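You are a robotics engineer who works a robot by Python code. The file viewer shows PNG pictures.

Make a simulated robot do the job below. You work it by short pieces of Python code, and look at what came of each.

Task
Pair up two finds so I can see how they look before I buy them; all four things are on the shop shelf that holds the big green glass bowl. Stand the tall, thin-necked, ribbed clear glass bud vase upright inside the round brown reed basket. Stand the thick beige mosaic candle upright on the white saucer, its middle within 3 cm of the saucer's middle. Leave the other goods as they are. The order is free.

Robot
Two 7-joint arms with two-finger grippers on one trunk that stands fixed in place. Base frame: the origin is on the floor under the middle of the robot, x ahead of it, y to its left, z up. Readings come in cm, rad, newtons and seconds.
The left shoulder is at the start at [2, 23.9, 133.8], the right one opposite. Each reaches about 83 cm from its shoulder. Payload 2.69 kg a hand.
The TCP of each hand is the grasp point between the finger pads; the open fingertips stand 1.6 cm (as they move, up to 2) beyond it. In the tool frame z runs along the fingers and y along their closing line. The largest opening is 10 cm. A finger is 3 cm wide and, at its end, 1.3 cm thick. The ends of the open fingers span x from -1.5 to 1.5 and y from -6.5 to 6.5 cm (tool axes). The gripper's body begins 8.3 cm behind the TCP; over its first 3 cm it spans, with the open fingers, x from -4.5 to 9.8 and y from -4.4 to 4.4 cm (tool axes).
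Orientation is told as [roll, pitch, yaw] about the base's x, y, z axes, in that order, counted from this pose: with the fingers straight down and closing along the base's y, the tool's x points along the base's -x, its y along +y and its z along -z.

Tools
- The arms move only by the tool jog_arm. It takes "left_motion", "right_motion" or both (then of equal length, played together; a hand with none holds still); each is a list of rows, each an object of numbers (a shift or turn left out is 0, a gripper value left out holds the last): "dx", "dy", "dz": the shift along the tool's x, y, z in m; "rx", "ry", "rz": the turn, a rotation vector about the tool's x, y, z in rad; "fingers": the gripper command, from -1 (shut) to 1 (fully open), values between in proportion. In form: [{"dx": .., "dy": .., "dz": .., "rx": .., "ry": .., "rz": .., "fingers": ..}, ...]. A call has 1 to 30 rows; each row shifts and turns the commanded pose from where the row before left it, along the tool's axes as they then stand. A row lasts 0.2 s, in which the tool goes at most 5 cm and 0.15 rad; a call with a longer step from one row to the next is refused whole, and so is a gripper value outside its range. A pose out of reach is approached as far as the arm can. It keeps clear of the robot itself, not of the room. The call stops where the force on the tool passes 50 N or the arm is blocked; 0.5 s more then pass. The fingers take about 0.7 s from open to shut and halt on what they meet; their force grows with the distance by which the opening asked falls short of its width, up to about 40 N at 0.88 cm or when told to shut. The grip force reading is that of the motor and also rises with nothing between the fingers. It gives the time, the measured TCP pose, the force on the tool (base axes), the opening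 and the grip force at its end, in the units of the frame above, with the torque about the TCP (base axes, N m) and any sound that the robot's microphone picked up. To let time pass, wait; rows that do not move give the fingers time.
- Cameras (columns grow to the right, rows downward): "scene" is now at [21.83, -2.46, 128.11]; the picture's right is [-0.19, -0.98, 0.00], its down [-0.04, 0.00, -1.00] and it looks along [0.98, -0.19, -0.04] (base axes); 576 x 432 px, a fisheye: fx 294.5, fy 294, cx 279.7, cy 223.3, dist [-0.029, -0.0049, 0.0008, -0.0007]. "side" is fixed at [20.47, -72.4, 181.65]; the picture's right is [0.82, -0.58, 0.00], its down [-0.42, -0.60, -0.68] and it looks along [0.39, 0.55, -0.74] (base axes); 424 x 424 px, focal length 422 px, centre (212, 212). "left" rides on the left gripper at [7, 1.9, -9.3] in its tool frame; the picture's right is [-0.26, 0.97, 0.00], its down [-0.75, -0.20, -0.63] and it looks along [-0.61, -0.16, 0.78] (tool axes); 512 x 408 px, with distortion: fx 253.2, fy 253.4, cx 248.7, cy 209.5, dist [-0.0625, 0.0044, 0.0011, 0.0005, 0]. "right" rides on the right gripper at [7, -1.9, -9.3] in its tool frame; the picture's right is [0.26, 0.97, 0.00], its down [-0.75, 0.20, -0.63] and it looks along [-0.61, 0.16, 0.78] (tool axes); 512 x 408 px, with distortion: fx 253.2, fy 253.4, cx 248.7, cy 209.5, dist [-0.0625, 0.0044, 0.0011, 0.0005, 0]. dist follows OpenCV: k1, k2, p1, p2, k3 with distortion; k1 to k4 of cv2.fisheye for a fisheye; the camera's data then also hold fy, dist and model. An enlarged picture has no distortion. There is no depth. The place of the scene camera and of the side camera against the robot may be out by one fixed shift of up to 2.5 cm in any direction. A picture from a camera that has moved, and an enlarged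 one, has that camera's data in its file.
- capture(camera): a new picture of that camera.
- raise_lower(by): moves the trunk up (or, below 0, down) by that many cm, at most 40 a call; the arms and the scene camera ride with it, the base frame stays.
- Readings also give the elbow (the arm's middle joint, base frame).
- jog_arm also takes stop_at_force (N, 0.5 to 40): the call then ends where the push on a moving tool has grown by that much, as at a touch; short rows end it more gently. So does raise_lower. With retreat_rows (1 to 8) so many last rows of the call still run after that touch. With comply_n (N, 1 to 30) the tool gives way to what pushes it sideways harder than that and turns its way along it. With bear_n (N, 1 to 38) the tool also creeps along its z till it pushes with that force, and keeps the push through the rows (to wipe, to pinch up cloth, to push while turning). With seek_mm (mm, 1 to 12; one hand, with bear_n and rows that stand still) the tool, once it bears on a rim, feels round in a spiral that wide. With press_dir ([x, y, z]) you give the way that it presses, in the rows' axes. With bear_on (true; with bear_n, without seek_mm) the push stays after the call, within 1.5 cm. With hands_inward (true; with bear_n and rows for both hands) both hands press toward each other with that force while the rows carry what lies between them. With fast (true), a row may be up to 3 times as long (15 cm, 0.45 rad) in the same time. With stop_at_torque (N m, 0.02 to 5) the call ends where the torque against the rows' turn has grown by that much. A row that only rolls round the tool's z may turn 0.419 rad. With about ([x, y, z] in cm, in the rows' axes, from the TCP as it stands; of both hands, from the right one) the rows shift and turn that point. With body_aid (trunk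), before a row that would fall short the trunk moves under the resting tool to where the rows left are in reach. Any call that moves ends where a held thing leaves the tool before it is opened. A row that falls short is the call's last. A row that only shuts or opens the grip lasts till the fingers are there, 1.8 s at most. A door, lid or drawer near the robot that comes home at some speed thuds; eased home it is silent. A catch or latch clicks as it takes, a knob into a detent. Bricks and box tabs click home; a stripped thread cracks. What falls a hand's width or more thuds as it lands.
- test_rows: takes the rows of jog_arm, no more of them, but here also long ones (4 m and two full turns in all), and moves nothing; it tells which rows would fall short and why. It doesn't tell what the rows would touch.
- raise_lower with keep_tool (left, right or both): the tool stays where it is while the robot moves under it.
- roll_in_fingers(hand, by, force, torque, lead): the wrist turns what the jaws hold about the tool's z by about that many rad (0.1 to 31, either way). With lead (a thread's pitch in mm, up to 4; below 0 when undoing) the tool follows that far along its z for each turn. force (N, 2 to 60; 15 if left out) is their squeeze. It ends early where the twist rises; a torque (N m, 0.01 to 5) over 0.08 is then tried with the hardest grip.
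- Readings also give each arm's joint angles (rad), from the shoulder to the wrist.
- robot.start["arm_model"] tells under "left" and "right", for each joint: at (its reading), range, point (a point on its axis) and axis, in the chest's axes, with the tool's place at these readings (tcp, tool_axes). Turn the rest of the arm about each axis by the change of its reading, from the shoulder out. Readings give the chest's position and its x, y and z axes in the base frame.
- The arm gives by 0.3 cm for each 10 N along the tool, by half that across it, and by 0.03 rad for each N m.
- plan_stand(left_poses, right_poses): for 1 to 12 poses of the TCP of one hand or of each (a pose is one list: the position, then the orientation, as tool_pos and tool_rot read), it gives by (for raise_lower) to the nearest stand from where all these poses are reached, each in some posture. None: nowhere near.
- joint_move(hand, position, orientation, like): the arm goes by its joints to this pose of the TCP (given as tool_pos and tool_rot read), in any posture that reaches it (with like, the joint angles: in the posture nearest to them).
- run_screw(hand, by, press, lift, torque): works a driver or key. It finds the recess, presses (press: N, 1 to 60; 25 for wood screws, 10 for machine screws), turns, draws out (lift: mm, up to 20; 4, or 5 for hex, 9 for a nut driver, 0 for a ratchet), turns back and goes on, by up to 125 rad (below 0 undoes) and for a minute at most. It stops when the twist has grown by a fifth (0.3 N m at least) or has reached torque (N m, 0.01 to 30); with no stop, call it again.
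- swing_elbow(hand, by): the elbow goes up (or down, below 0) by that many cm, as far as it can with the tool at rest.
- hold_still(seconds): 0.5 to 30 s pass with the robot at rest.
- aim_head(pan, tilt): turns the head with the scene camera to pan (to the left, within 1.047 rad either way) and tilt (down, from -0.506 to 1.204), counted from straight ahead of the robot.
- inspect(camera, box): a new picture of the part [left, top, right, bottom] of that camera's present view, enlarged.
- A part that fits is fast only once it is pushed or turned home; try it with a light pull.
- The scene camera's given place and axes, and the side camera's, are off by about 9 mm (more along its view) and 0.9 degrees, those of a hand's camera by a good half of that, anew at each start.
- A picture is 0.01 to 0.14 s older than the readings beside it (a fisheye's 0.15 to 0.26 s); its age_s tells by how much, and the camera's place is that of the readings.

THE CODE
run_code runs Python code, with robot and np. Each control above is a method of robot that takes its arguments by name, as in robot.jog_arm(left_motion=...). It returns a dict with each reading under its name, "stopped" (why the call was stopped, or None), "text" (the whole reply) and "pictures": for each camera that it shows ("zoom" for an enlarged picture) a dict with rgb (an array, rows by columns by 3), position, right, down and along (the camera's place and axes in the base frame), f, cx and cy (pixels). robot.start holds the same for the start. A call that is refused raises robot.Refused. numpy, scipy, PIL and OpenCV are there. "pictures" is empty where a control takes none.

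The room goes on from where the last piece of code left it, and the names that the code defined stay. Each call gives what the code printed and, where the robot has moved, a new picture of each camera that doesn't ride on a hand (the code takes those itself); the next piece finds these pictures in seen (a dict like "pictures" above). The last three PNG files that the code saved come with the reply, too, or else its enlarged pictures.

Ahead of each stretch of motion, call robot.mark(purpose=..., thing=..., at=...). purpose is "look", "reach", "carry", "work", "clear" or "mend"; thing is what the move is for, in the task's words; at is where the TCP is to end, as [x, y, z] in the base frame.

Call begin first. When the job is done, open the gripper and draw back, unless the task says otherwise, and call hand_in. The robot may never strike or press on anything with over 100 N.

Request:
begin()

```text
The code runs in /workdir/runs/start0.
time: 0.0
left_tool_pos: [42.61, 7.07, 132.93]
left_tool_rot: [0.002, 0.0, 0.0]
left_wrist_force: [-0.4, -0.5, 0.1]
left_ft_torque: [0.0, -0.01, 0.01]
left_gripper_width: 9.99
left_gripper_force: 0.1
left_joint angles: [2.628, 0.19, 0.796, 1.66, -0.525, -1.255, 0.853]
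left_elbow: [19.54, 27.92, 160.82]
right_tool_pos: [33.99, -31.58, 133.23]
right_tool_rot: [-0.003, 0.038, 0.006]
right_wrist_force: [0.9, 1.0, -0.5]
right_ft_torque: [0.02, 0.04, -0.02]
right_gripper_width: 10.02
right_gripper_force: 0.1
right_joint angles: [3.0, 0.925, 0.511, 2.054, -0.852, -1.543, 0.681]
right_elbow: [7.58, -48.94, 153.91]
trunk travel left (down, up): [-56.4, 12.6]
chest position: [2.31, 0.05, 133.65]
chest axes: [[0.9999, 0.0001, -0.0172], [-0.0001, 1.0, 0.0], [0.0172, 0.0, 0.9999]]
head pan, tilt: [-0.192, 0.021]
at 0 s; pictures: scene, side
```

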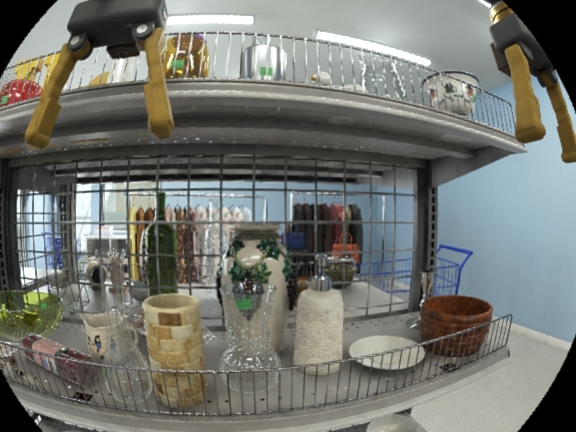

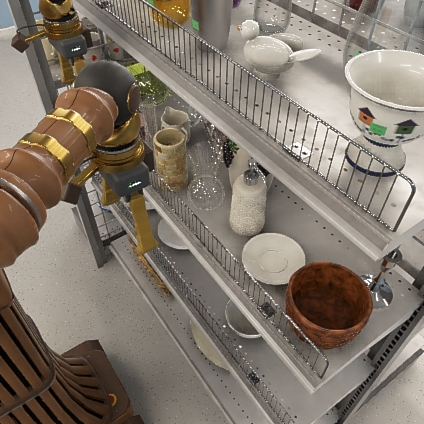

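```python
import numpy as np, cv2
from PIL import Image
print(robot.start.keys())
print(robot.start['arm_model'])
for k,p in robot.start['pictures'].items():
    print(k,{a:b for a,b in p.items() if a!='rgb'})
z1=robot.inspect(camera='scene',box=[0,200,220,420])
z2=robot.inspect(camera='scene',box=[160,200,380,420])
z3=robot.inspect(camera='scene',box=[320,200,540,420])
print(z1['text'])
print({a:b for a,b in z1['pictures']['zoom'].items() if a!='rgb'})
```

```text
dict_keys(['stopped', 'text', 'time', 'left_tool_pos', 'left_tool_rot', 'left_wrist_force', 'left_ft_torque', 'left_gripper_width', 'left_gripper_force', 'left_joint angles', 'left_elbow', 'right_tool_pos', 'right_tool_rot', 'right_wrist_force', 'right_ft_torque', 'right_gripper_width', 'right_gripper_force', 'right_joint angles', 'right_elbow', 'trunk travel left (down, up)', 'chest position', 'chest axes', 'head pan, tilt', 'pictures', 'arm_model'])
{'left': {'at': [2.62794, 0.19094, 0.79517, 1.66033, -0.52604, -1.25489, 0.85259], 'range': [[-1.15192, 2.96706], [-0.40143, 2.56563], [-2.56563, 2.56563], [0.03491, 2.51327], [-2.86234, 2.86234], [-2.00713, 2.00713], [-3.00197, 3.00197]], 'point': [[-0.3, 16.98, 0.04], [-0.3, 23.89, 0.04], [4.22, 25.72, 8.39], [16.79, 27.93, 27.24], [24.4, 21.5, 26.96], [37.26, 7.02, 21.07], [37.45, 7.04, 15.58]], 'axis': [[0.0, -1.0, 0.0], [-0.8793, 0.0, 0.4763], [-0.4677, -0.1898, -0.8633], [0.5644, 0.6875, -0.4569], [-0.6357, 0.7151, 0.2907], [-0.7525, -0.658, -0.0269], [-0.0339, -0.0021, 0.9994]], 'slides': [False, False, False, False, False, False, False], 'tcp': [37.96, 7.07, 0.59], 'tool_axes': [[-0.9994, 0.0, -0.0339], [-0.0001, 1.0, 0.002], [0.0339, 0.0021, -0.9994]]}, 'right': {'at': [3.00022, 0.92433, 0.51208, 2.05513, -0.85172, -1.54235, 0.68068], 'range': [[-1.15192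, 2.96706], [-0.40143, 2.56563], [-2.56563, 2.56563], [0.03491, 2.51327], [-2.86234, 2.86234], [-2.00713, 2.00713], [-3.00197, 3.00197]], 'point': [[-0.3, -16.97, 0.04], [-0.3, -23.88, 0.04], [0.42, -31.6, 5.82], [4.8, -48.74, 20.14], [13.62, -44.39, 21.8], [29.28, -31.59, 21.19], [29.28, -31.6, 15.69]], 'axis': [[0.0, -1.0, 0.0], [0.9923, 0.0, -0.1239], [0.0746, -0.7982, 0.5977], [-0.4, 0.5251, 0.7512], [0.7737, 0.6328, -0.0303], [0.6331, -0.774, 0.0014], [-0.0005, -0.0023, -1.0]], 'slides': [False, False, False, False, False, False, False], 'tcp': [29.27, -31.63, 0.69], 'tool_axes': [[-1.0, -0.0049, 0.0005], [-0.0049, 1.0, -0.0023], [-0.0005, -0.0023, -1.0]]}}
scene {'position': array([ 21.83,  -2.46, 128.11]), 'right': array([-0.1908, -0.9816,  0.0032]), 'down': array([-0.0385,  0.0042, -0.9993]), 'along': array([ 0.9809, -0.1908, -0.0386]), 'f': 294.5, 'cx': 279.7, 'cy': 223.3, 'fy': 294.0, 'dist': array([-0.029 , -0.0049,  0.0008, -0.0007]), 'model': 'fisheye', 'age_s': 0.157}
right {'position': array([ 27.34, -33.6 , 142.84]), 'right': array([-0.2625,  0.9649,  0.0069]), 'down': array([0.7718, 0.2057, 0.6017]), 'along': array([ 0.579 ,  0.1633, -0.7988]), 'f': 253.2, 'cx': 248.7, 'cy': 209.5, 'fy': 253.4, 'dist': array([-0.0625,  0.0044,  0.0011,  0.0005,  0.    ]), 'model': 'radial', 'age_s': 0.079}
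left {'position': array([ 35.67,   8.94, 142.24]), 'right': array([0.2581, 0.9661, 0.0028]), 'down': array([ 0.7506, -0.2023,  0.629 ]), 'along': array([ 0.6082, -0.1603, -0.7774]), 'f': 253.2, 'cx': 248.7, 'cy': 209.5, 'fy': 253.4, 'dist': array([-0.0625,  0.0044,  0.0011,  0.0005,  0.    ]), 'model': 'radial', 'age_s': 0.071}
side {'position': array([ 20.47, -72.4 , 181.65]), 'right': array([ 0.8172, -0.5764,  0.    ]), 'down': array([-0.4246, -0.602 , -0.6762]), 'along': array([ 0.3898,  0.5526, -0.7367]), 'f': 422.2, 'cx': 212.0, 'cy': 212.0, 'age_s': 0.068}
0.86 times; it has an f, cx and cy of its own
{'position': array([ 21.83,  -2.46, 128.11]), 'right': array([-0.1908, -0.9816,  0.0032]), 'down': array([-0.0385,  0.0042, -0.9993]), 'along': array([ 0.9809, -0.1908, -0.0386]), 'f': 253.7, 'cx': 543.9, 'cy': 31.7, 'age_s': 0.157}
at 0 s; pictures: 002_zoom.png, 003_zoom.png, 004_zoom.png
```

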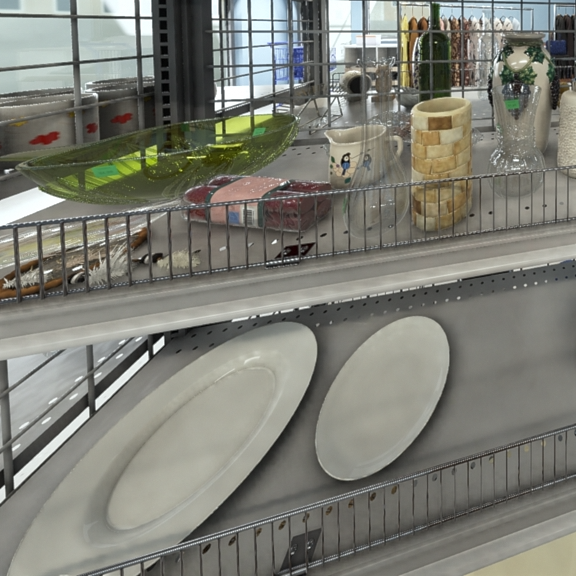

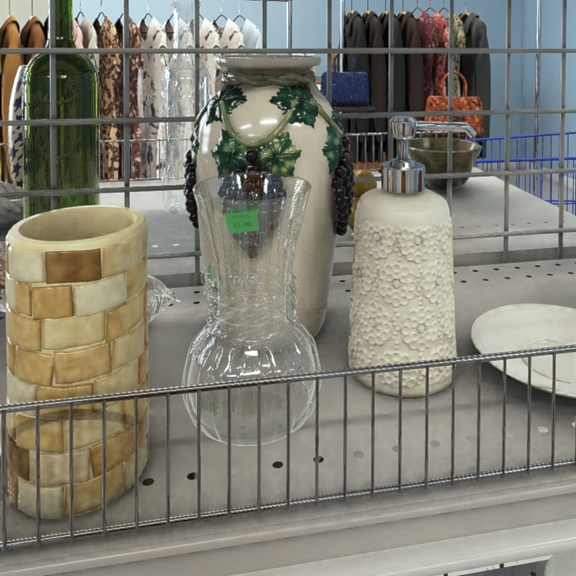

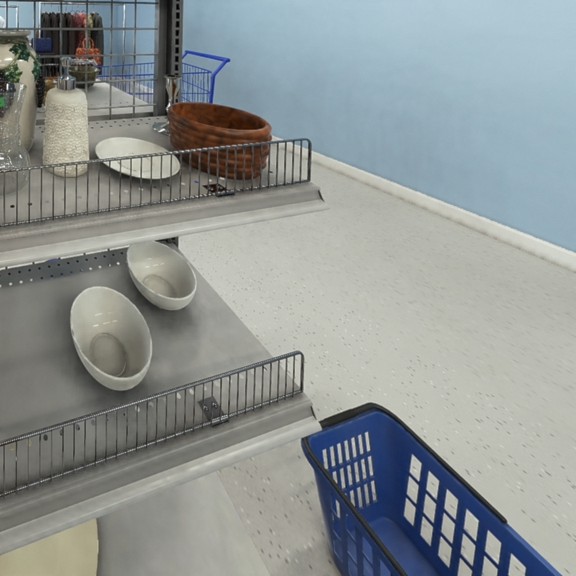

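```python
z1=robot.inspect(camera='scene',box=[60,240,220,420])
z2=robot.inspect(camera='side',box=[120,70,280,230])
z3=robot.inspect(camera='side',box=[220,200,400,380])
for z in (z1,z2,z3):
    print(z['text'])
    print({a:b for a,b in z['pictures']['zoom'].items() if a!='rgb'})
```

```text
1.81 times; it has an f, cx and cy of its own
{'position': array([ 21.83,  -2.46, 128.11]), 'right': array([-0.1908, -0.9816,  0.0032]), 'down': array([-0.0385,  0.0042, -0.9993]), 'along': array([ 0.9809, -0.1908, -0.0386]), 'f': 532.6, 'cx': 681.0, 'cy': -31.0, 'age_s': 0.157}
2.65 times; it has an f, cx and cy of its own
{'position': array([ 20.47, -72.4 , 181.65]), 'right': array([ 0.8172, -0.5764,  0.    ]), 'down': array([-0.4246, -0.602 , -0.6762]), 'along': array([ 0.3898,  0.5526, -0.7367]), 'f': 1118.9, 'cx': 243.8, 'cy': 376.3, 'age_s': 0.068}
2.36 times; it has an f, cx and cy of its own
{'position': array([ 20.47, -72.4 , 181.65]), 'right': array([ 0.8172, -0.5764,  0.    ]), 'down': array([-0.4246, -0.602 , -0.6762]), 'along': array([ 0.3898,  0.5526, -0.7367]), 'f': 994.6, 'cx': -18.8, 'cy': 28.3, 'age_s': 0.068}
at 0 s; pictures: 005_zoom.png, 006_zoom.png, 007_zoom.png
```

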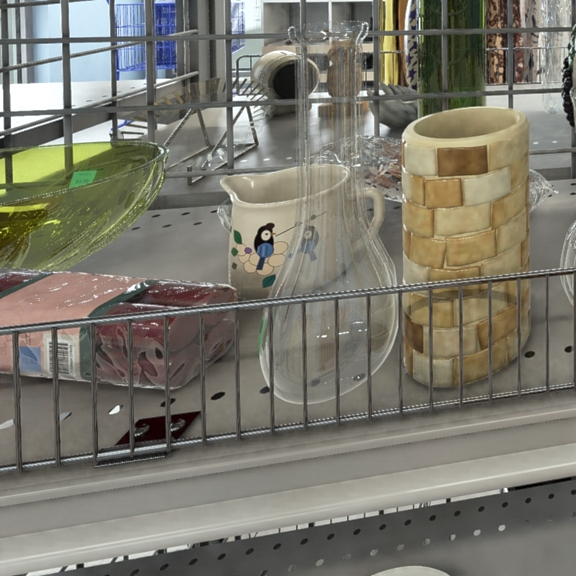

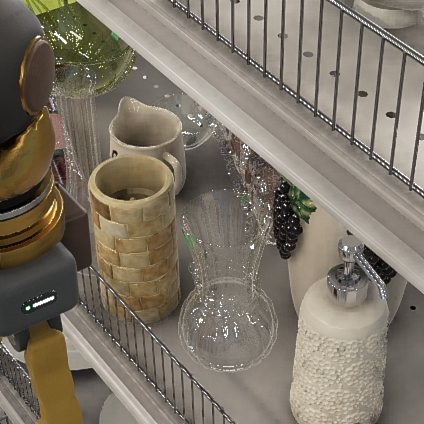

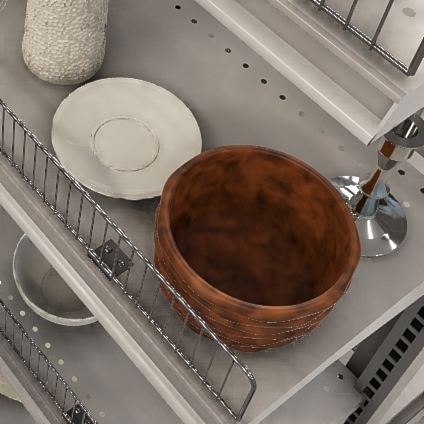

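```python
def ray(p,u,v):
    f=p['f']; fy=p.get('fy',f)
    K=np.array([[f,0,p['cx']],[0,fy,p['cy']],[0,0,1.]])
    pt=np.array([[[u,v]]],float)
    m=p.get('model')
    if m=='fisheye':
        x,y=cv2.fisheye.undistortPoints(pt,K,np.array(p['dist'],float))[0,0]
    elif m=='radial':
        x,y=cv2.undistortPoints(pt,K,np.array(p['dist'],float))[0,0]
    else:
        x,y=(u-p['cx'])/f,(v-p['cy'])/fy
    d=x*np.array(p['right'])+y*np.array(p['down'])+np.array(p['along'])
    return np.array(p['position'],float),d/np.linalg.norm(d)
def proj(p,P):
    P=np.atleast_2d(np.array(P,float))-p['position']
    C=np.stack([P@p['right'],P@p['down'],P@p['along']],1)
    f=p['f']; fy=p.get('fy',f)
    K=np.array([[f,0,p['cx']],[0,fy,p['cy']],[0,0,1.]])
    m=p.get('model')
    if m=='fisheye':
        o=cv2.fisheye.projectPoints(C[None],np.zeros(3),np.zeros(3),K,np.array(p['dist'],float))[0][0]
    elif m=='radial':
        o=cv2.projectPoints(C,np.zeros(3),np.zeros(3),K,np.array(p['dist'],float))[0][:,0]
    else:
        o=np.stack([f*C[:,0]/C[:,2]+p['cx'],fy*C[:,1]/C[:,2]+p['cy']],1)
    return o
def tri(*rays):
    A=np.zeros((3,3));b=np.zeros(3)
    for o,d in rays:
        M=np.eye(3)-np.outer(d,d);A+=M;b+=M@o
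    P=np.linalg.solve(A,b)
    return P,[round(float(np.linalg.norm(np.cross(P-o,d))),2) for o,d in rays]
def atz(r,z):
    o,d=r; return o+d*(z-o[2])/d[2]
def zoom(cam,box):
    return robot.inspect(camera=cam,box=box)['pictures']['zoom']
def save(p,name,s=1):
    im=Image.fromarray(p['rgb'] if isinstance(p,dict) else p)
    if s!=1: im=im.resize((int(im.width*s),int(im.height*s)),Image.LANCZOS)
    im.save(name)
np.set_printoptions(precision=2,suppress=True)
A1=z1['pictures']['zoom'];B1=z2['pictures']['zoom'];B2=z3['pictures']['zoom']
L0=robot.capture(camera='left')['pictures']['left'];R0=robot.capture(camera='right')['pictures']['right']
A2=zoom('scene',[340,250,520,390])
save(L0,'L0.png',2);save(R0,'R0.png',2);save(A2,'A2.png')
print(A2['rgb'].shape)
print('candle top',tri(ray(A1,465,124),ray(B1,131,180)))
print('vase top',tri(ray(A1,329,31),ray(B1,73,79)))
```

```text
(576, 576, 3)
candle top (array([ 61.8 ,   5.27, 115.16]), [0.4, 0.4])
vase top (array([ 60.88,  13.54, 122.28]), [0.35, 0.35])
at 0 s; pictures: L0.png, R0.png, A2.png
```

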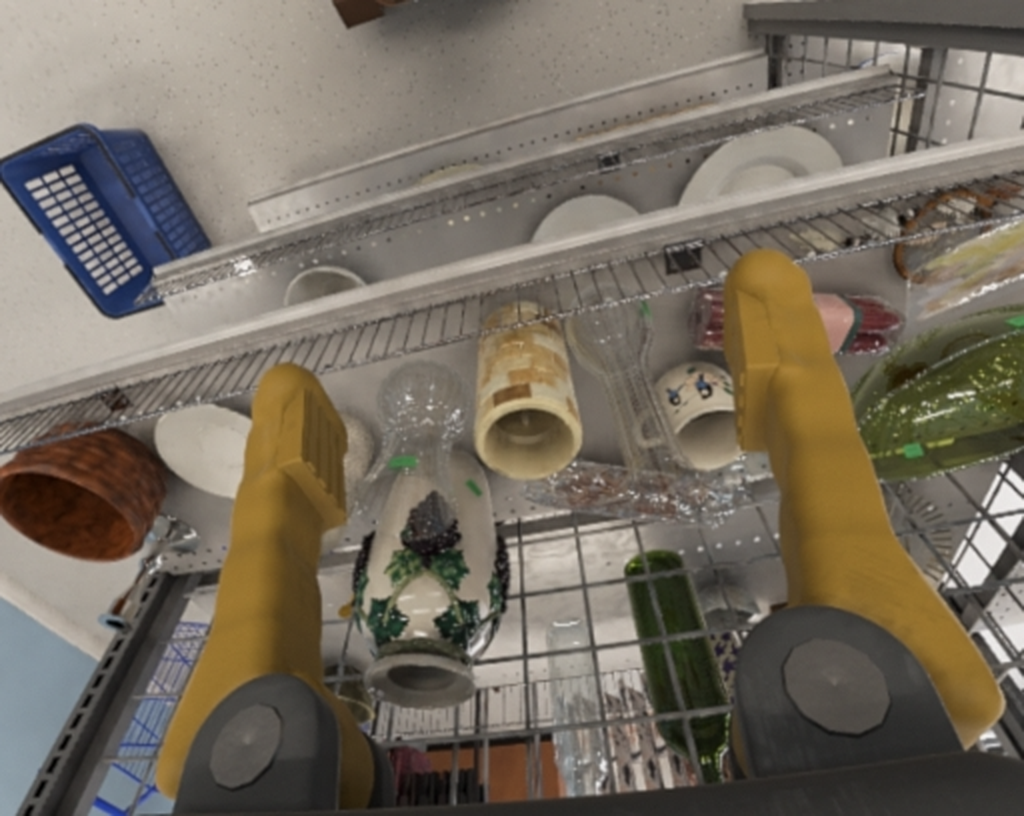

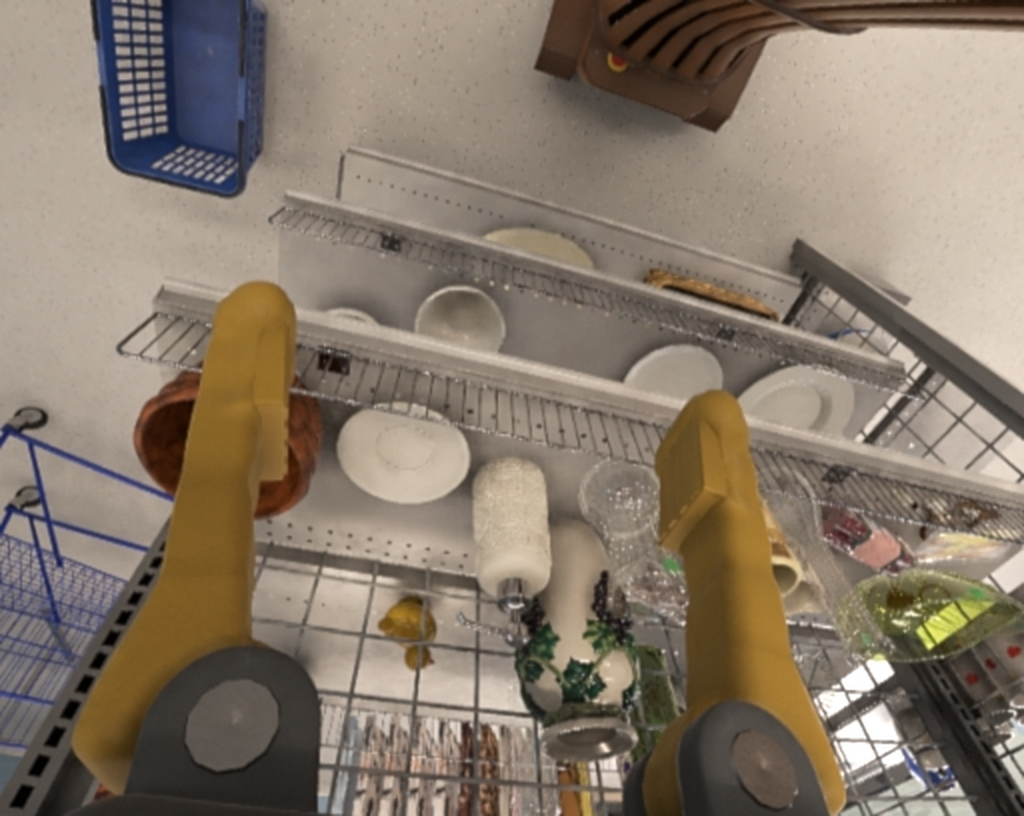

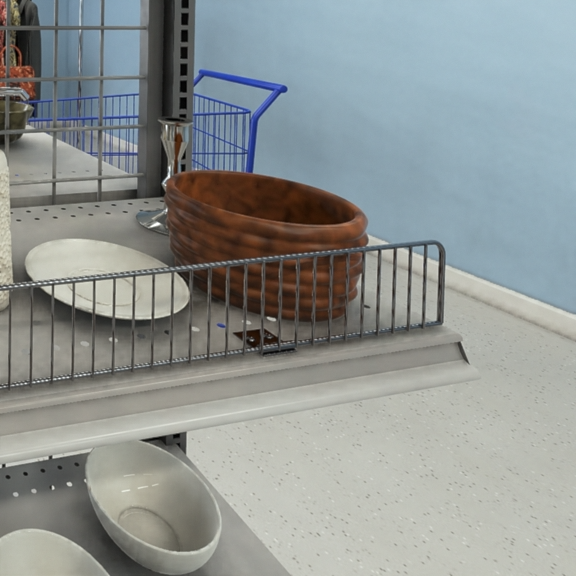

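```python
L1=zoom('left',[220,120,360,260]); save(L1,'L1.png',2)
R1=zoom('right',[50,110,250,310]); save(R1,'R1.png',2)
R2=zoom('right',[280,180,460,360]); save(R2,'R2.png',2)
print(L1['rgb'].shape)
```

```text
(410, 512, 3)
at 0 s; pictures: L1.png, R1.png, R2.png
```

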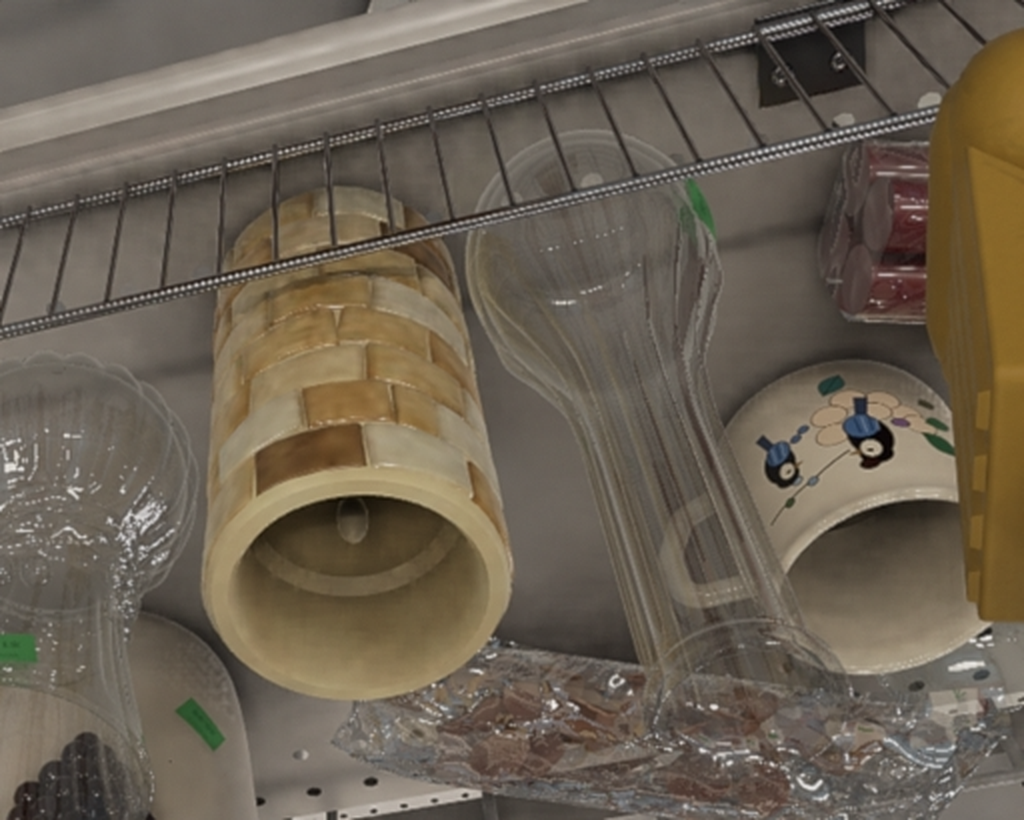

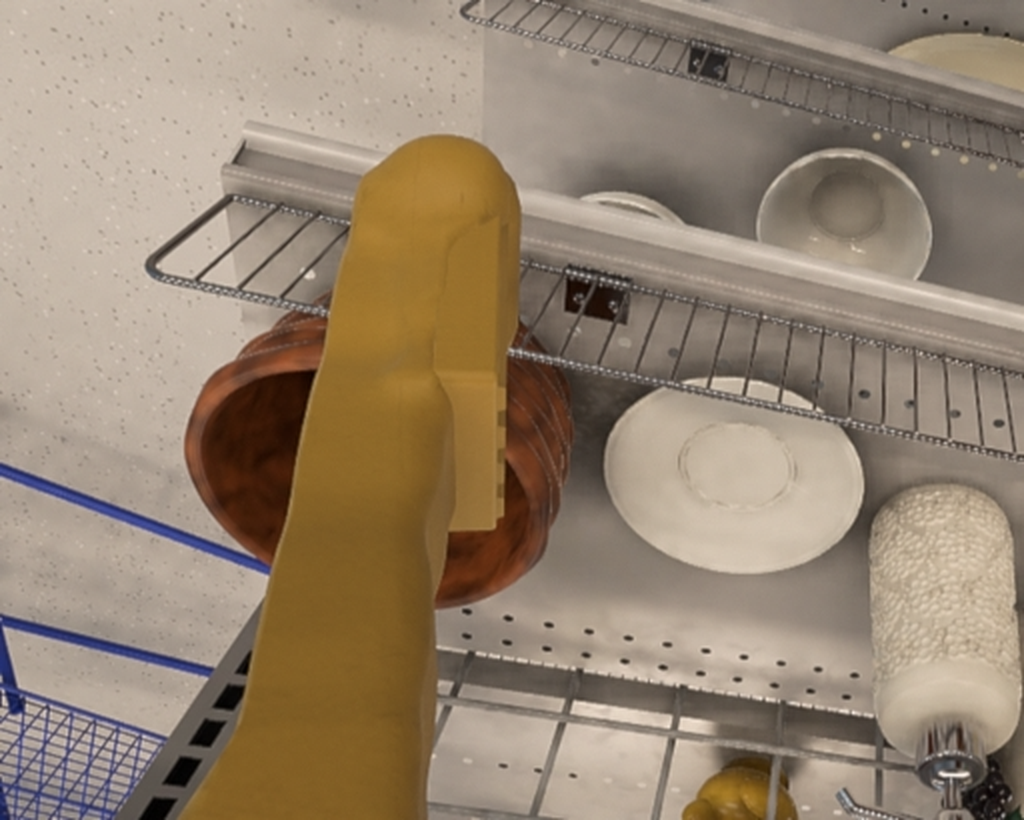

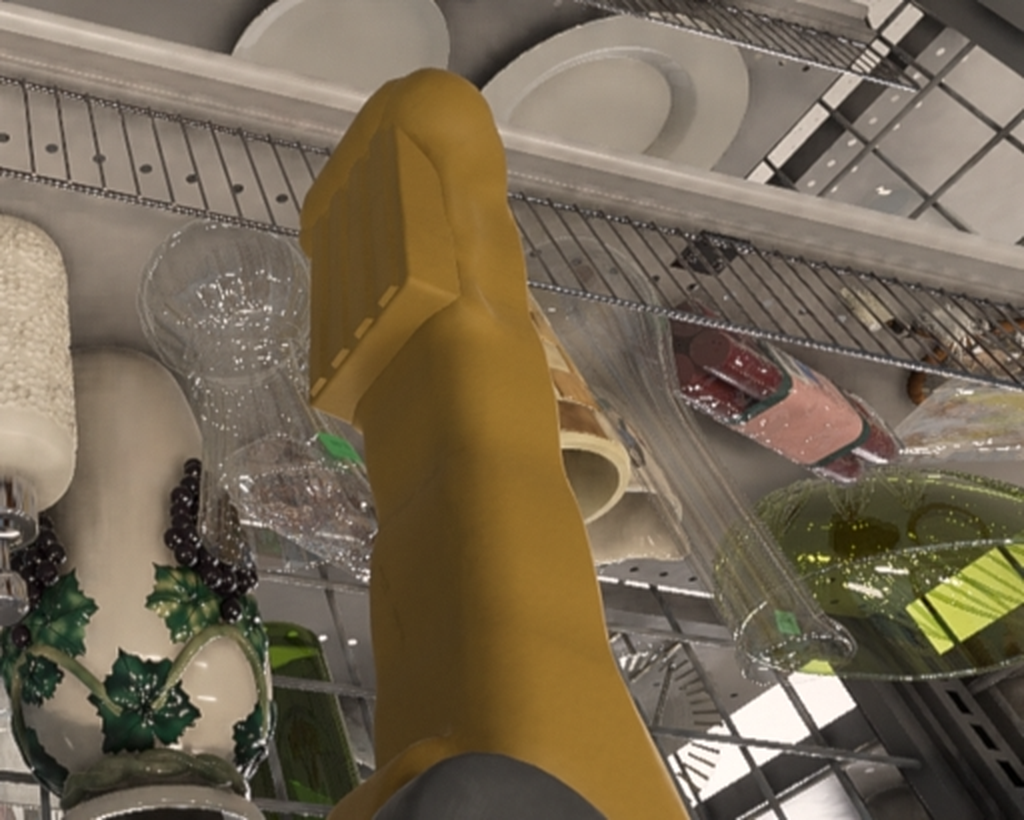

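```python
S0=robot.capture(camera='scene')['pictures']['scene'];D0=robot.capture(camera='side')['pictures']['side']
full={'scene':S0,'side':D0,'left':L0,'right':R0}
F={}
F['rbr']=tri(ray(R1,597/2,298/2),ray(B2,112,259),ray(A2,258,338),ray(L0,116/2,400/2))
F['lbr']=tri(ray(L1,809/2,68/2),ray(R2,704/2,255/2),ray(A1,159,427))
F['saucer']=tri(ray(R1,737/2,465/2),ray(B2,125,145))
F['label']=tri(ray(R2,339/2,448/2),ray(L0,402/2,462/2),ray(B1,189,241),ray(S0,243,304))
F['railend']=tri(ray(R1,230/2,197/2),ray(B2,239,419),ray(A2,441,322))
F['railtop']=tri(ray(R1,150/2,268/2),ray(B2,253,381),ray(A2,440,244))
F['ctop']=tri(ray(A1,465,124),ray(B1,131,180),ray(L1,357/2,587/2))
F['vtop']=tri(ray(A1,329,31),ray(B1,73,79),ray(L1,755/2,700/2),ray(R2,795/2,647/2))
F['glabel']=tri(ray(A1,82,178),ray(R2,787/2,623/2),ray(L0,913/2,451/2))
F['nozzle']=tri(ray(R1,842/2,795/2),ray(B1,389,279),ray(S0,333,256))
for k,v in F.items(): print(k,v)
def panels(P,name,cams=('scene','side','left','right'),half=4.0):
    out=[];ps={}
    for c in cams:
        p=full[c];u,v=proj(p,P)[0]
        H,W=p['rgb'].shape[:2]
        if not(0<u<W and 0<v<H):
            out.append(np.zeros((400,400,3),np.uint8));continue
        h=max(W,H)/12
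        l=min(max(u-h,0),W-2*h);t=min(max(v-h,0),H-2*h)
        z=zoom(c,[int(l),int(t),int(l+2*h),int(t+2*h)])
        u,v=proj(z,P)[0]
        depth=(np.array(P)-z['position'])@z['along']
        s=200/(half*z['f']/depth)
        M=np.array([[s,0,200-s*u],[0,s,200-s*v]])
        im=cv2.warpAffine(z['rgb'],M,(400,400),flags=cv2.INTER_CUBIC)
        q=dict(z);q['f']=z['f']*s;q['cx']=z['cx']*s+M[0,2];q['cy']=z['cy']*s+M[1,2];q['rgb']=im.copy();q['cam']=c
        ps[c]=q
        for g in range(0,400,50):
            for h2 in range(0,400,50):
                cv2.circle(im,(g,h2),1,(0,255,255),-1)
        cv2.drawMarker(im,(200,200),(255,0,0),cv2.MARKER_CROSS,8,1)
        cv2.putText(im,c,(5,15),0,0.5,(255,255,0),1)
        out.append(im)
    im=np.vstack([np.hstack(out[:2]),np.hstack(out[2:])]) if len(out)==4 else np.hstack(out)
    save(im,name+'.png')
    return ps
PP={}
for k in ('rbr','lbr','label'): PP[k]=panels(F[k][0],k)
```

```text
rbr (array([ 56.88, -41.59,  98.89]), [0.85, 0.58, 0.75, 1.17])
lbr (array([57.65, 21.  , 98.1 ]), [0.7, 1.53, 1.82])
saucer (array([ 65.2 , -33.36, 100.65]), [0.73, 0.73])
label (array([ 61.4 ,  -5.64, 113.97]), [1.44, 1.08, 0.61, 1.4])
railend (array([ 55.25, -59.  , 100.15]), [0.54, 0.54, 0.02])
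railtop (array([ 55.22, -58.62, 107.13]), [0.69, 0.5, 0.21])
ctop (array([ 60.82,   4.93, 115.12]), [0.76, 0.78, 1.1])
vtop (array([ 60.76,  13.15, 121.15]), [1.52, 0.85, 1.0, 1.79])
glabel (array([ 82.23,  43.19, 104.28]), [1.97, 1.71, 0.74])
nozzle (array([ 70.11, -23.56, 118.51]), [2.94, 0.47, 2.59])
at 0 s; pictures: rbr.png, lbr.png, label.png
```

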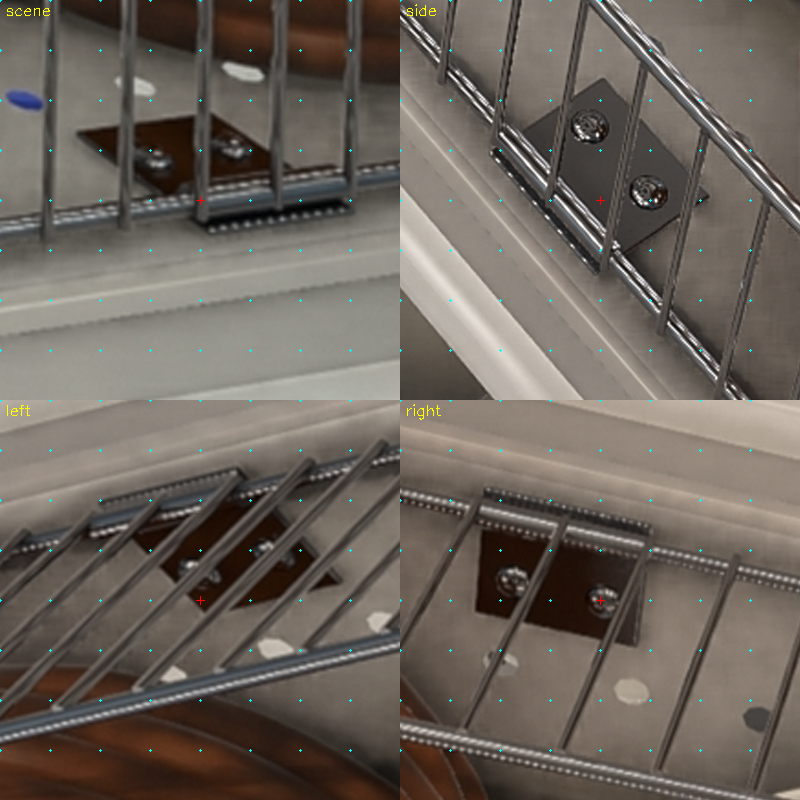

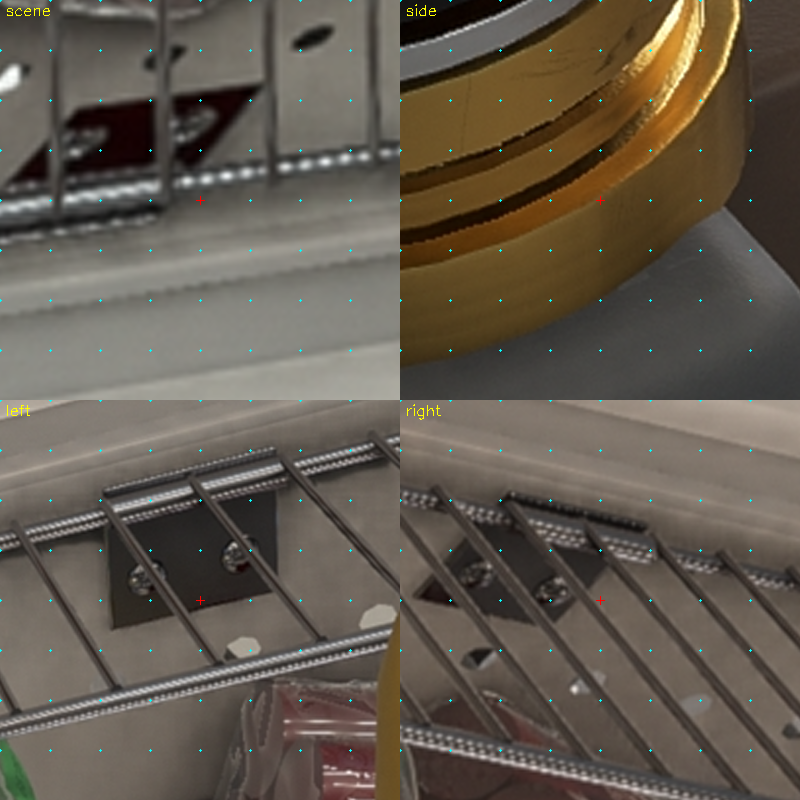

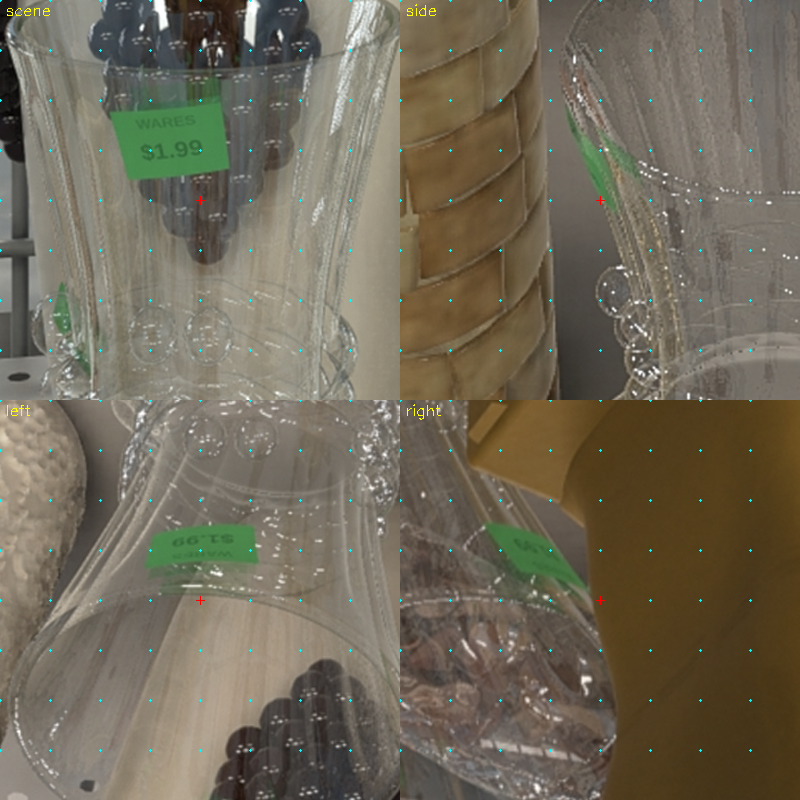

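```python
OBS={}
def add(n,k,**kw):
    OBS[n]=[(c,PP[k][c],uv) for c,uv in kw.items()]
add('rbr+','rbr',scene=(77,132),side=(205,78),left=(343,181),right=(237,247))
add('rbr-','rbr',scene=(208,113),side=(309,196),left=(205,213),right=(75,211))
add('lbr-','lbr',scene=(266,84),left=(112,229),right=(13,197))
add('lbr+','lbr',scene=(77,107),left=(279,191),right=(155,225))
add('lab-','label',scene=(230,170),left=(155,133),right=(86,121))
add('lab+','label',scene=(128,178),left=(256,125),right=(142,132))
PP['ctop']=panels([60.5,5,114],'ctop',half=6)
PP['vtop']=panels(F['vtop'][0],'vtop',half=5)
PP['saucer']=panels(F['saucer'][0],'saucer',half=8)
```

```text
at 0 s; pictures: ctop.png, vtop.png, saucer.png
```

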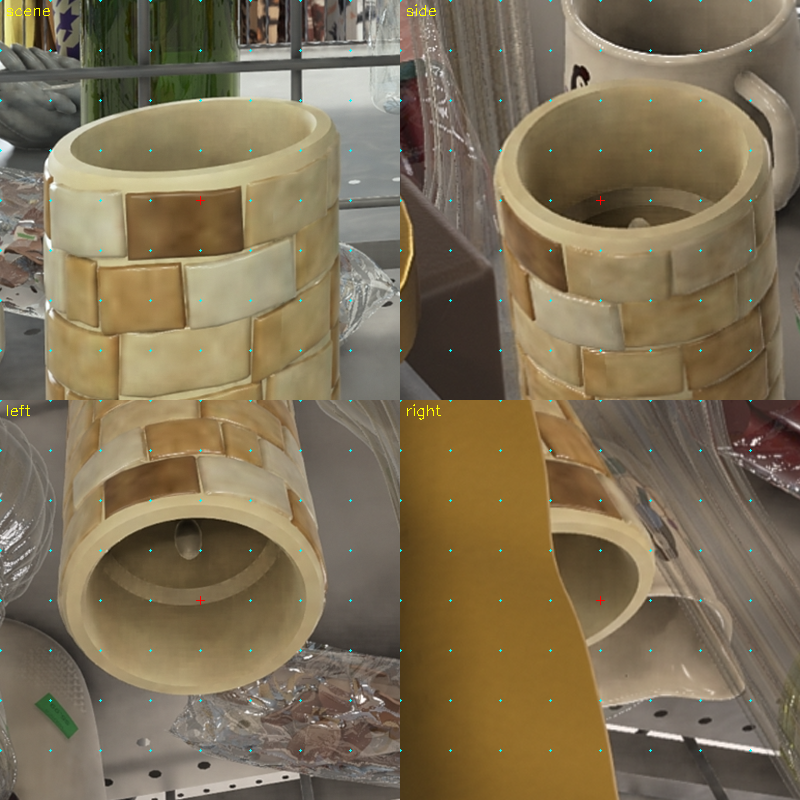

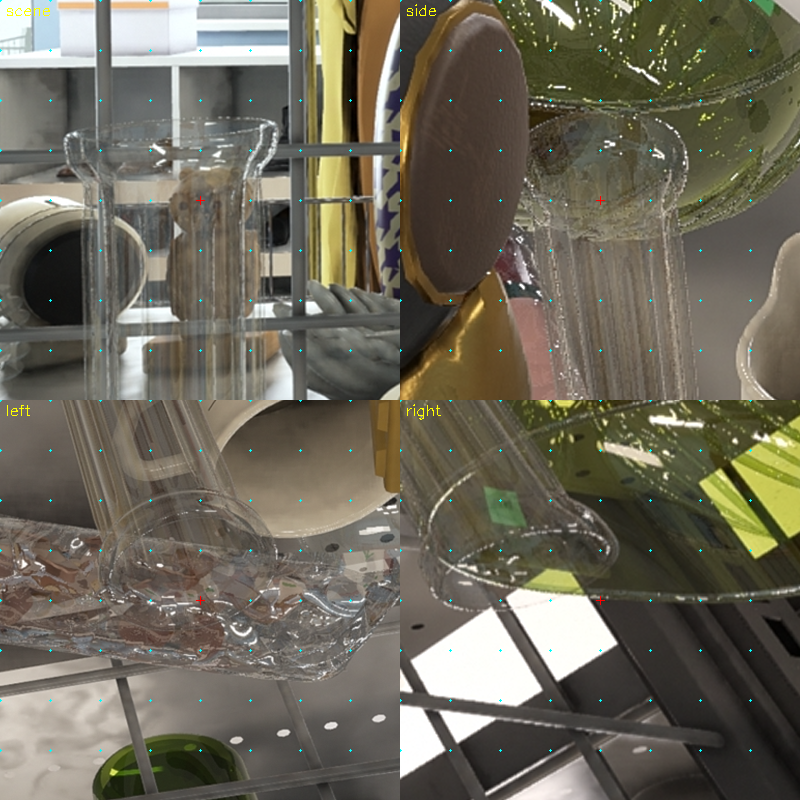

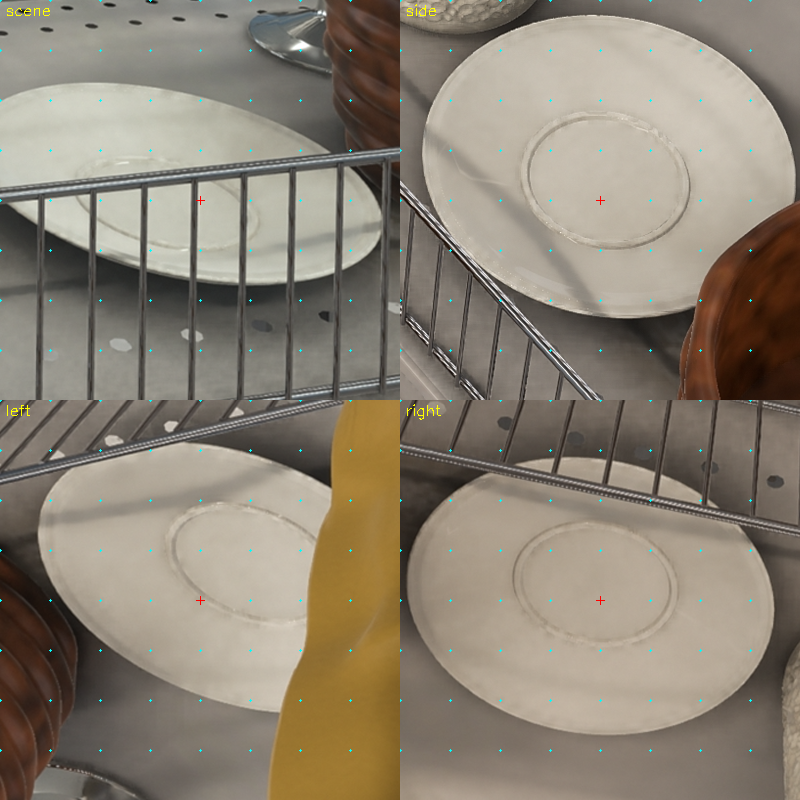

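```python
add('tileTR','ctop',scene=(243,187),side=(164,243),left=(104,118))
add('tileBR','ctop',scene=(243,251),side=(167,290),left=(105,82))
add('tileTL','ctop',scene=(126,193),side=(105,195),left=(200,91),right=(222,120))
add('tileBL','ctop',scene=(128,260),left=(196,55),right=(201,76))
add('cin','ctop',scene=(193,138),side=(232,157),left=(196,198))
add('vtop','vtop',scene=(171,130),side=(206,162),left=(192,158),right=(122,168))
add('saucer','saucer',scene=(167,204),side=(206,180),left=(258,163),right=(195,184))
PP['railend']=panels([55.3,-58.8,103],'railend',half=9)
PP['disp']=panels([66,-21,119],'disp',half=6)
PP['glabel']=panels(F['glabel'][0],'glabel',half=8)
```

```text
at 0 s; pictures: railend.png, disp.png, glabel.png
```

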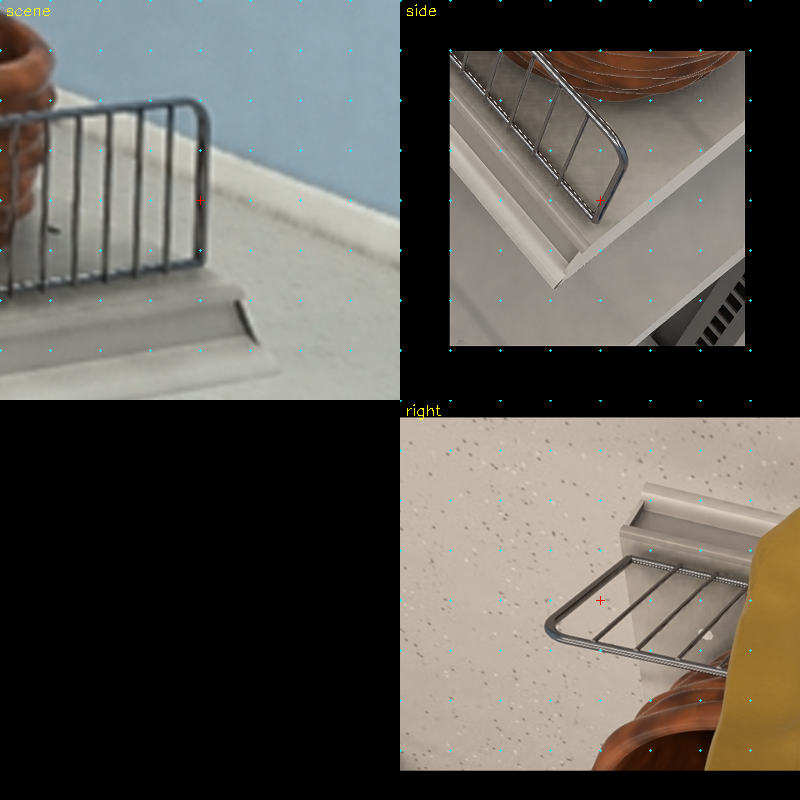

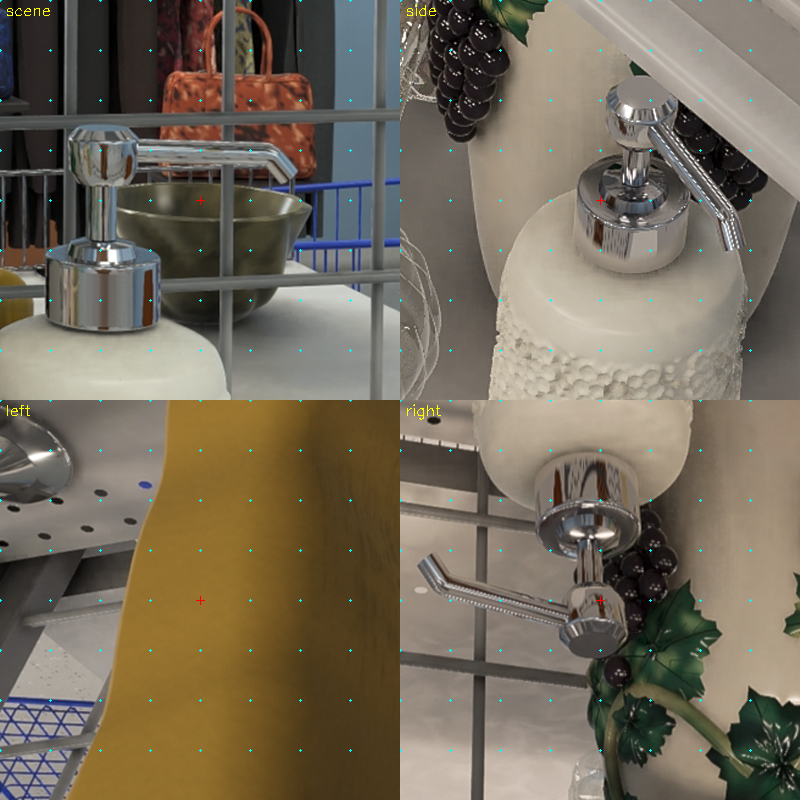

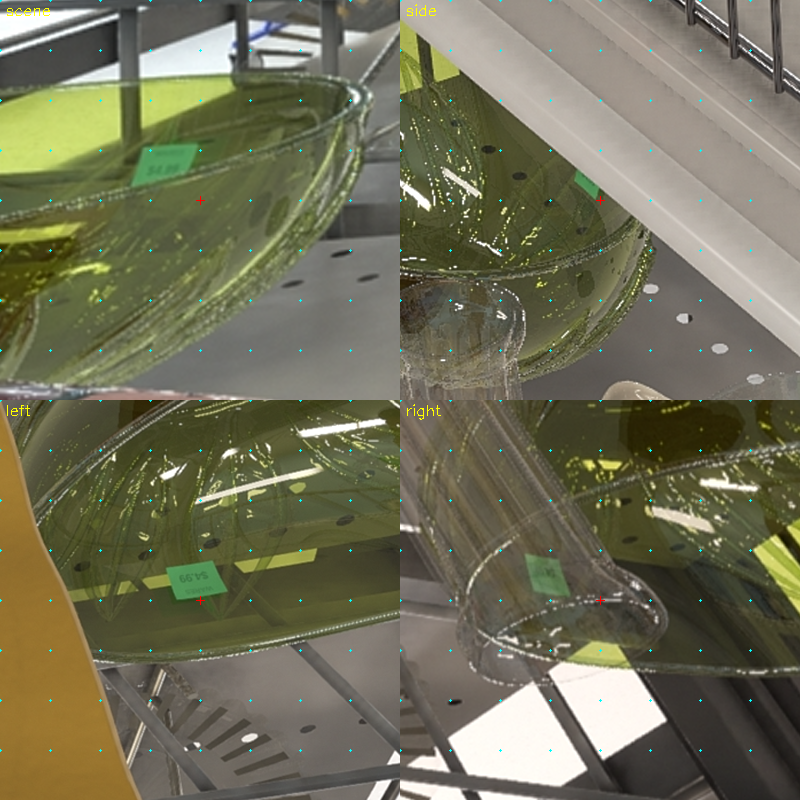

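```python
from scipy.optimize import least_squares
from scipy.spatial.transform import Rotation as Ro
add('railend','railend',scene=(200,264),side=(196,219),right=(231,160))
add('bar1top','railend',scene=(171,103),side=(189,115),right=(194,243))
add('disptop','disp',scene=(102,128),side=(244,93),right=(192,245))
add('nozzle','disp',scene=(287,178),side=(333,247),right=(24,158))
add('glab','glabel',scene=(165,164),left=(196,181),right=(147,176))
add('glabBL','glabel',scene=(131,186),side=(174,181),left=(213,160),right=(155,162))
cams=['scene','side','left','right']
def fit(OBS,cams=cams):
    names=list(OBS)
    RY={n:[(c,)+ray(p,*uv) for c,p,uv in OBS[n]] for n in names}
    P0=np.array([tri(*[(o,d) for c,o,d in RY[n]])[0] for n in names])
    sig={'scene':(1.1,np.radians(.6)),'side':(1.1,np.radians(.6)),'left':(.33,np.radians(.4)),'right':(.33,np.radians(.4))}
    def res(x,rep=False):
        C=x[:24].reshape(4,6);P=x[24:].reshape(-1,3);r=[]
        Rs=[Ro.from_rotvec(c[3:]).as_matrix() for c in C]
        for i,c in enumerate(cams): r+=list(C[i,:3]/sig[c][0])+list(C[i,3:]/sig[c][1])
        for j,n in enumerate(names):
            e=[]
            for c,o,d in RY[n]:
                i=cams.index(c);v=np.cross(P[j]-o-C[i,:3],Rs[i]@d);r+=list(v/0.07);e.append(round(float(np.linalg.norm(v)),2))
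            if rep: print(n,P[j],e)
        zs=[P[names.index(n)][2] for n in('rbr+','rbr-','lbr+','lbr-')]
        r+=list((zs-np.mean(zs))/0.05)
        return np.array(r)
    s=least_squares(res,np.r_[np.zeros(24),P0.ravel()],loss='soft_l1',f_scale=2)
    res(s.x,True)
    C=s.x[:24].reshape(4,6)
    for i,c in enumerate(cams): print(c,C[i,:3],np.degrees(C[i,3:]))
    return {c:C[i] for i,c in enumerate(cams)},dict(zip(names,s.x[24:].reshape(-1,3)))
CC,PT=fit(OBS)
```

```text
rbr+ [ 58.27 -40.23  97.68] [0.01, 0.03, 0.01, 0.03]
rbr- [ 58.25 -43.49  97.69] [0.09, 0.02, 0.07, 0.01]
lbr- [58.26 19.13 97.67] [0.04, 0.01, 0.05]
lbr+ [58.25 22.42 97.69] [0.04, 0.06, 0.08]
lab- [ 61.05  -6.78 112.45] [0.04, 0.06, 0.04]
lab+ [ 61.75  -4.91 112.02] [0.11, 0.04, 0.16]
tileTR [ 57.87   2.63 112.98] [0.03, 0.03, 0.01]
tileBR [ 57.83   2.65 111.21] [0.04, 0.04, 0.02]
tileTL [ 57.56   5.58 113.07] [0.02, 0.04, 0.01, 0.03]
tileBL [ 57.4    5.58 111.44] [0.13, 0.02, 0.12]
cin [ 61.41   4.62 113.3 ] [0.01, 0.05, 0.05]
vtop [ 60.76  12.99 120.38] [0.12, 0.11, 0.25, 0.05]
saucer [ 66.3  -32.85  98.02] [0.11, 0.04, 0.08, 0.02]
railend [ 55.7  -59.35  97.99] [0.04, 0.0, 0.05]
bar1top [ 55.51 -57.07 105.53] [0.05, 0.06, 0.04]
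disptop [ 68.98 -19.4  118.54] [0.02, 0.03, 0.04]
nozzle [ 67.93 -25.14 117.03] [0.05, 0.08, 0.09]
glab [ 81.85  43.05 103.6 ] [0.02, 0.03, 0.03]
glabBL [ 81.74  44.07 102.85] [0.0, 0.07, 0.04, 0.12]
scene [ 0.4  -0.63 -2.55] [-0.23 -0.19  0.06]
side [-0.71 -0.32 -1.38] [-0.2  -0.17 -0.09]
left [ 0.42 -0.17  0.1 ] [-0.15  0.19  0.11]
right [-0.38  0.26  0.16] [0.35 0.11 0.45]
at 0 s; pictures: none, as the robot has not moved
```

```python
def corr(p,cam):
    q=dict(p);C=CC[cam]
    if cam in('left','right','scene'):
        p0=full[cam]
        M0=np.stack([p0['right'],p0['down'],p0['along']],1);M=np.stack([p['right'],p['down'],p['along']],1)
        T=M@M0.T
    else: T=np.eye(3)
    R=Ro.from_rotvec(T@C[3:]).as_matrix()
    q['position']=np.array(p['position'])+T@C[:3]
    for k in('right','down','along'): q[k]=R@np.array(p[k])
    return q
def cz(cam,box): return corr(zoom(cam,box),cam)
def cap(cam): return corr(robot.capture(camera=cam)['pictures'][cam],cam)
def circ(c,r,n=60):
    t=np.linspace(0,2*np.pi,n);return np.array(c)+np.stack([r*np.cos(t),r*np.sin(t),0*t],1)
def over(p,curves,name,s=2,col=(0,255,255)):
    im=cv2.resize(p['rgb'],None,fx=s,fy=s,interpolation=cv2.INTER_CUBIC)
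    for c in curves:
        for u,v in proj(p,c):
            if abs(u)<5000 and abs(v)<5000: cv2.circle(im,(int(round((u+.5)*s-.5)),int(round((v+.5)*s-.5))),1,col,-1)
    save(im,name)
B2c=corr(B2,'side');A2c=corr(A2,'scene');R1c=corr(R1,'right')
def fitcirc(obs,x0):
    rs=[ray(p,*uv) for p,l in obs for uv in l]
    def res(x):
        c=circ(x[:3],x[3],2000)
        return [np.min(np.linalg.norm(np.cross(c-o,d),axis=1)) for o,d in rs]
    s=least_squares(res,x0,diff_step=1e-4);return s.x,np.array(res(s.x))
bk=fitcirc([(B2c,[(245,146),(160,208),(360,245),(277,313),(190,160),(320,170),(200,283),(340,293)]),(A2c,[(166,186),(215,170),(368,222),(320,236),(290,182),(230,220)]),(R1c,[(187/2,440/2),(445/2,606/2),(547/2,520/2),(300/2,347/2)])],[64,-49,107,8.5])
print(bk)
T1=cz('scene',[380,60,560,240]);T2=cz('side',[300,150,424,274])
save(T1,'T1.png',1.5);save(T2,'T2.png',2)
over(B2c,[circ(bk[0][:3],bk[0][3]),circ([*bk[0][:2],97.6],7),circ(PT['saucer'],3.2),circ([*bk[0][:2],98.2],0.3)],'B2o.png')
```

```text
(array([ 65.38, -49.88, 106.41,   8.36]), array([0.1 , 0.05, 0.01, 0.24, 0.05, 0.2 , 0.3 , 0.04, 0.04, 0.2 , 0.14,
       0.27, 0.11, 0.15, 0.03, 0.08, 0.04, 0.25]))
at 0 s; pictures: T1.png, T2.png, B2o.png
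```

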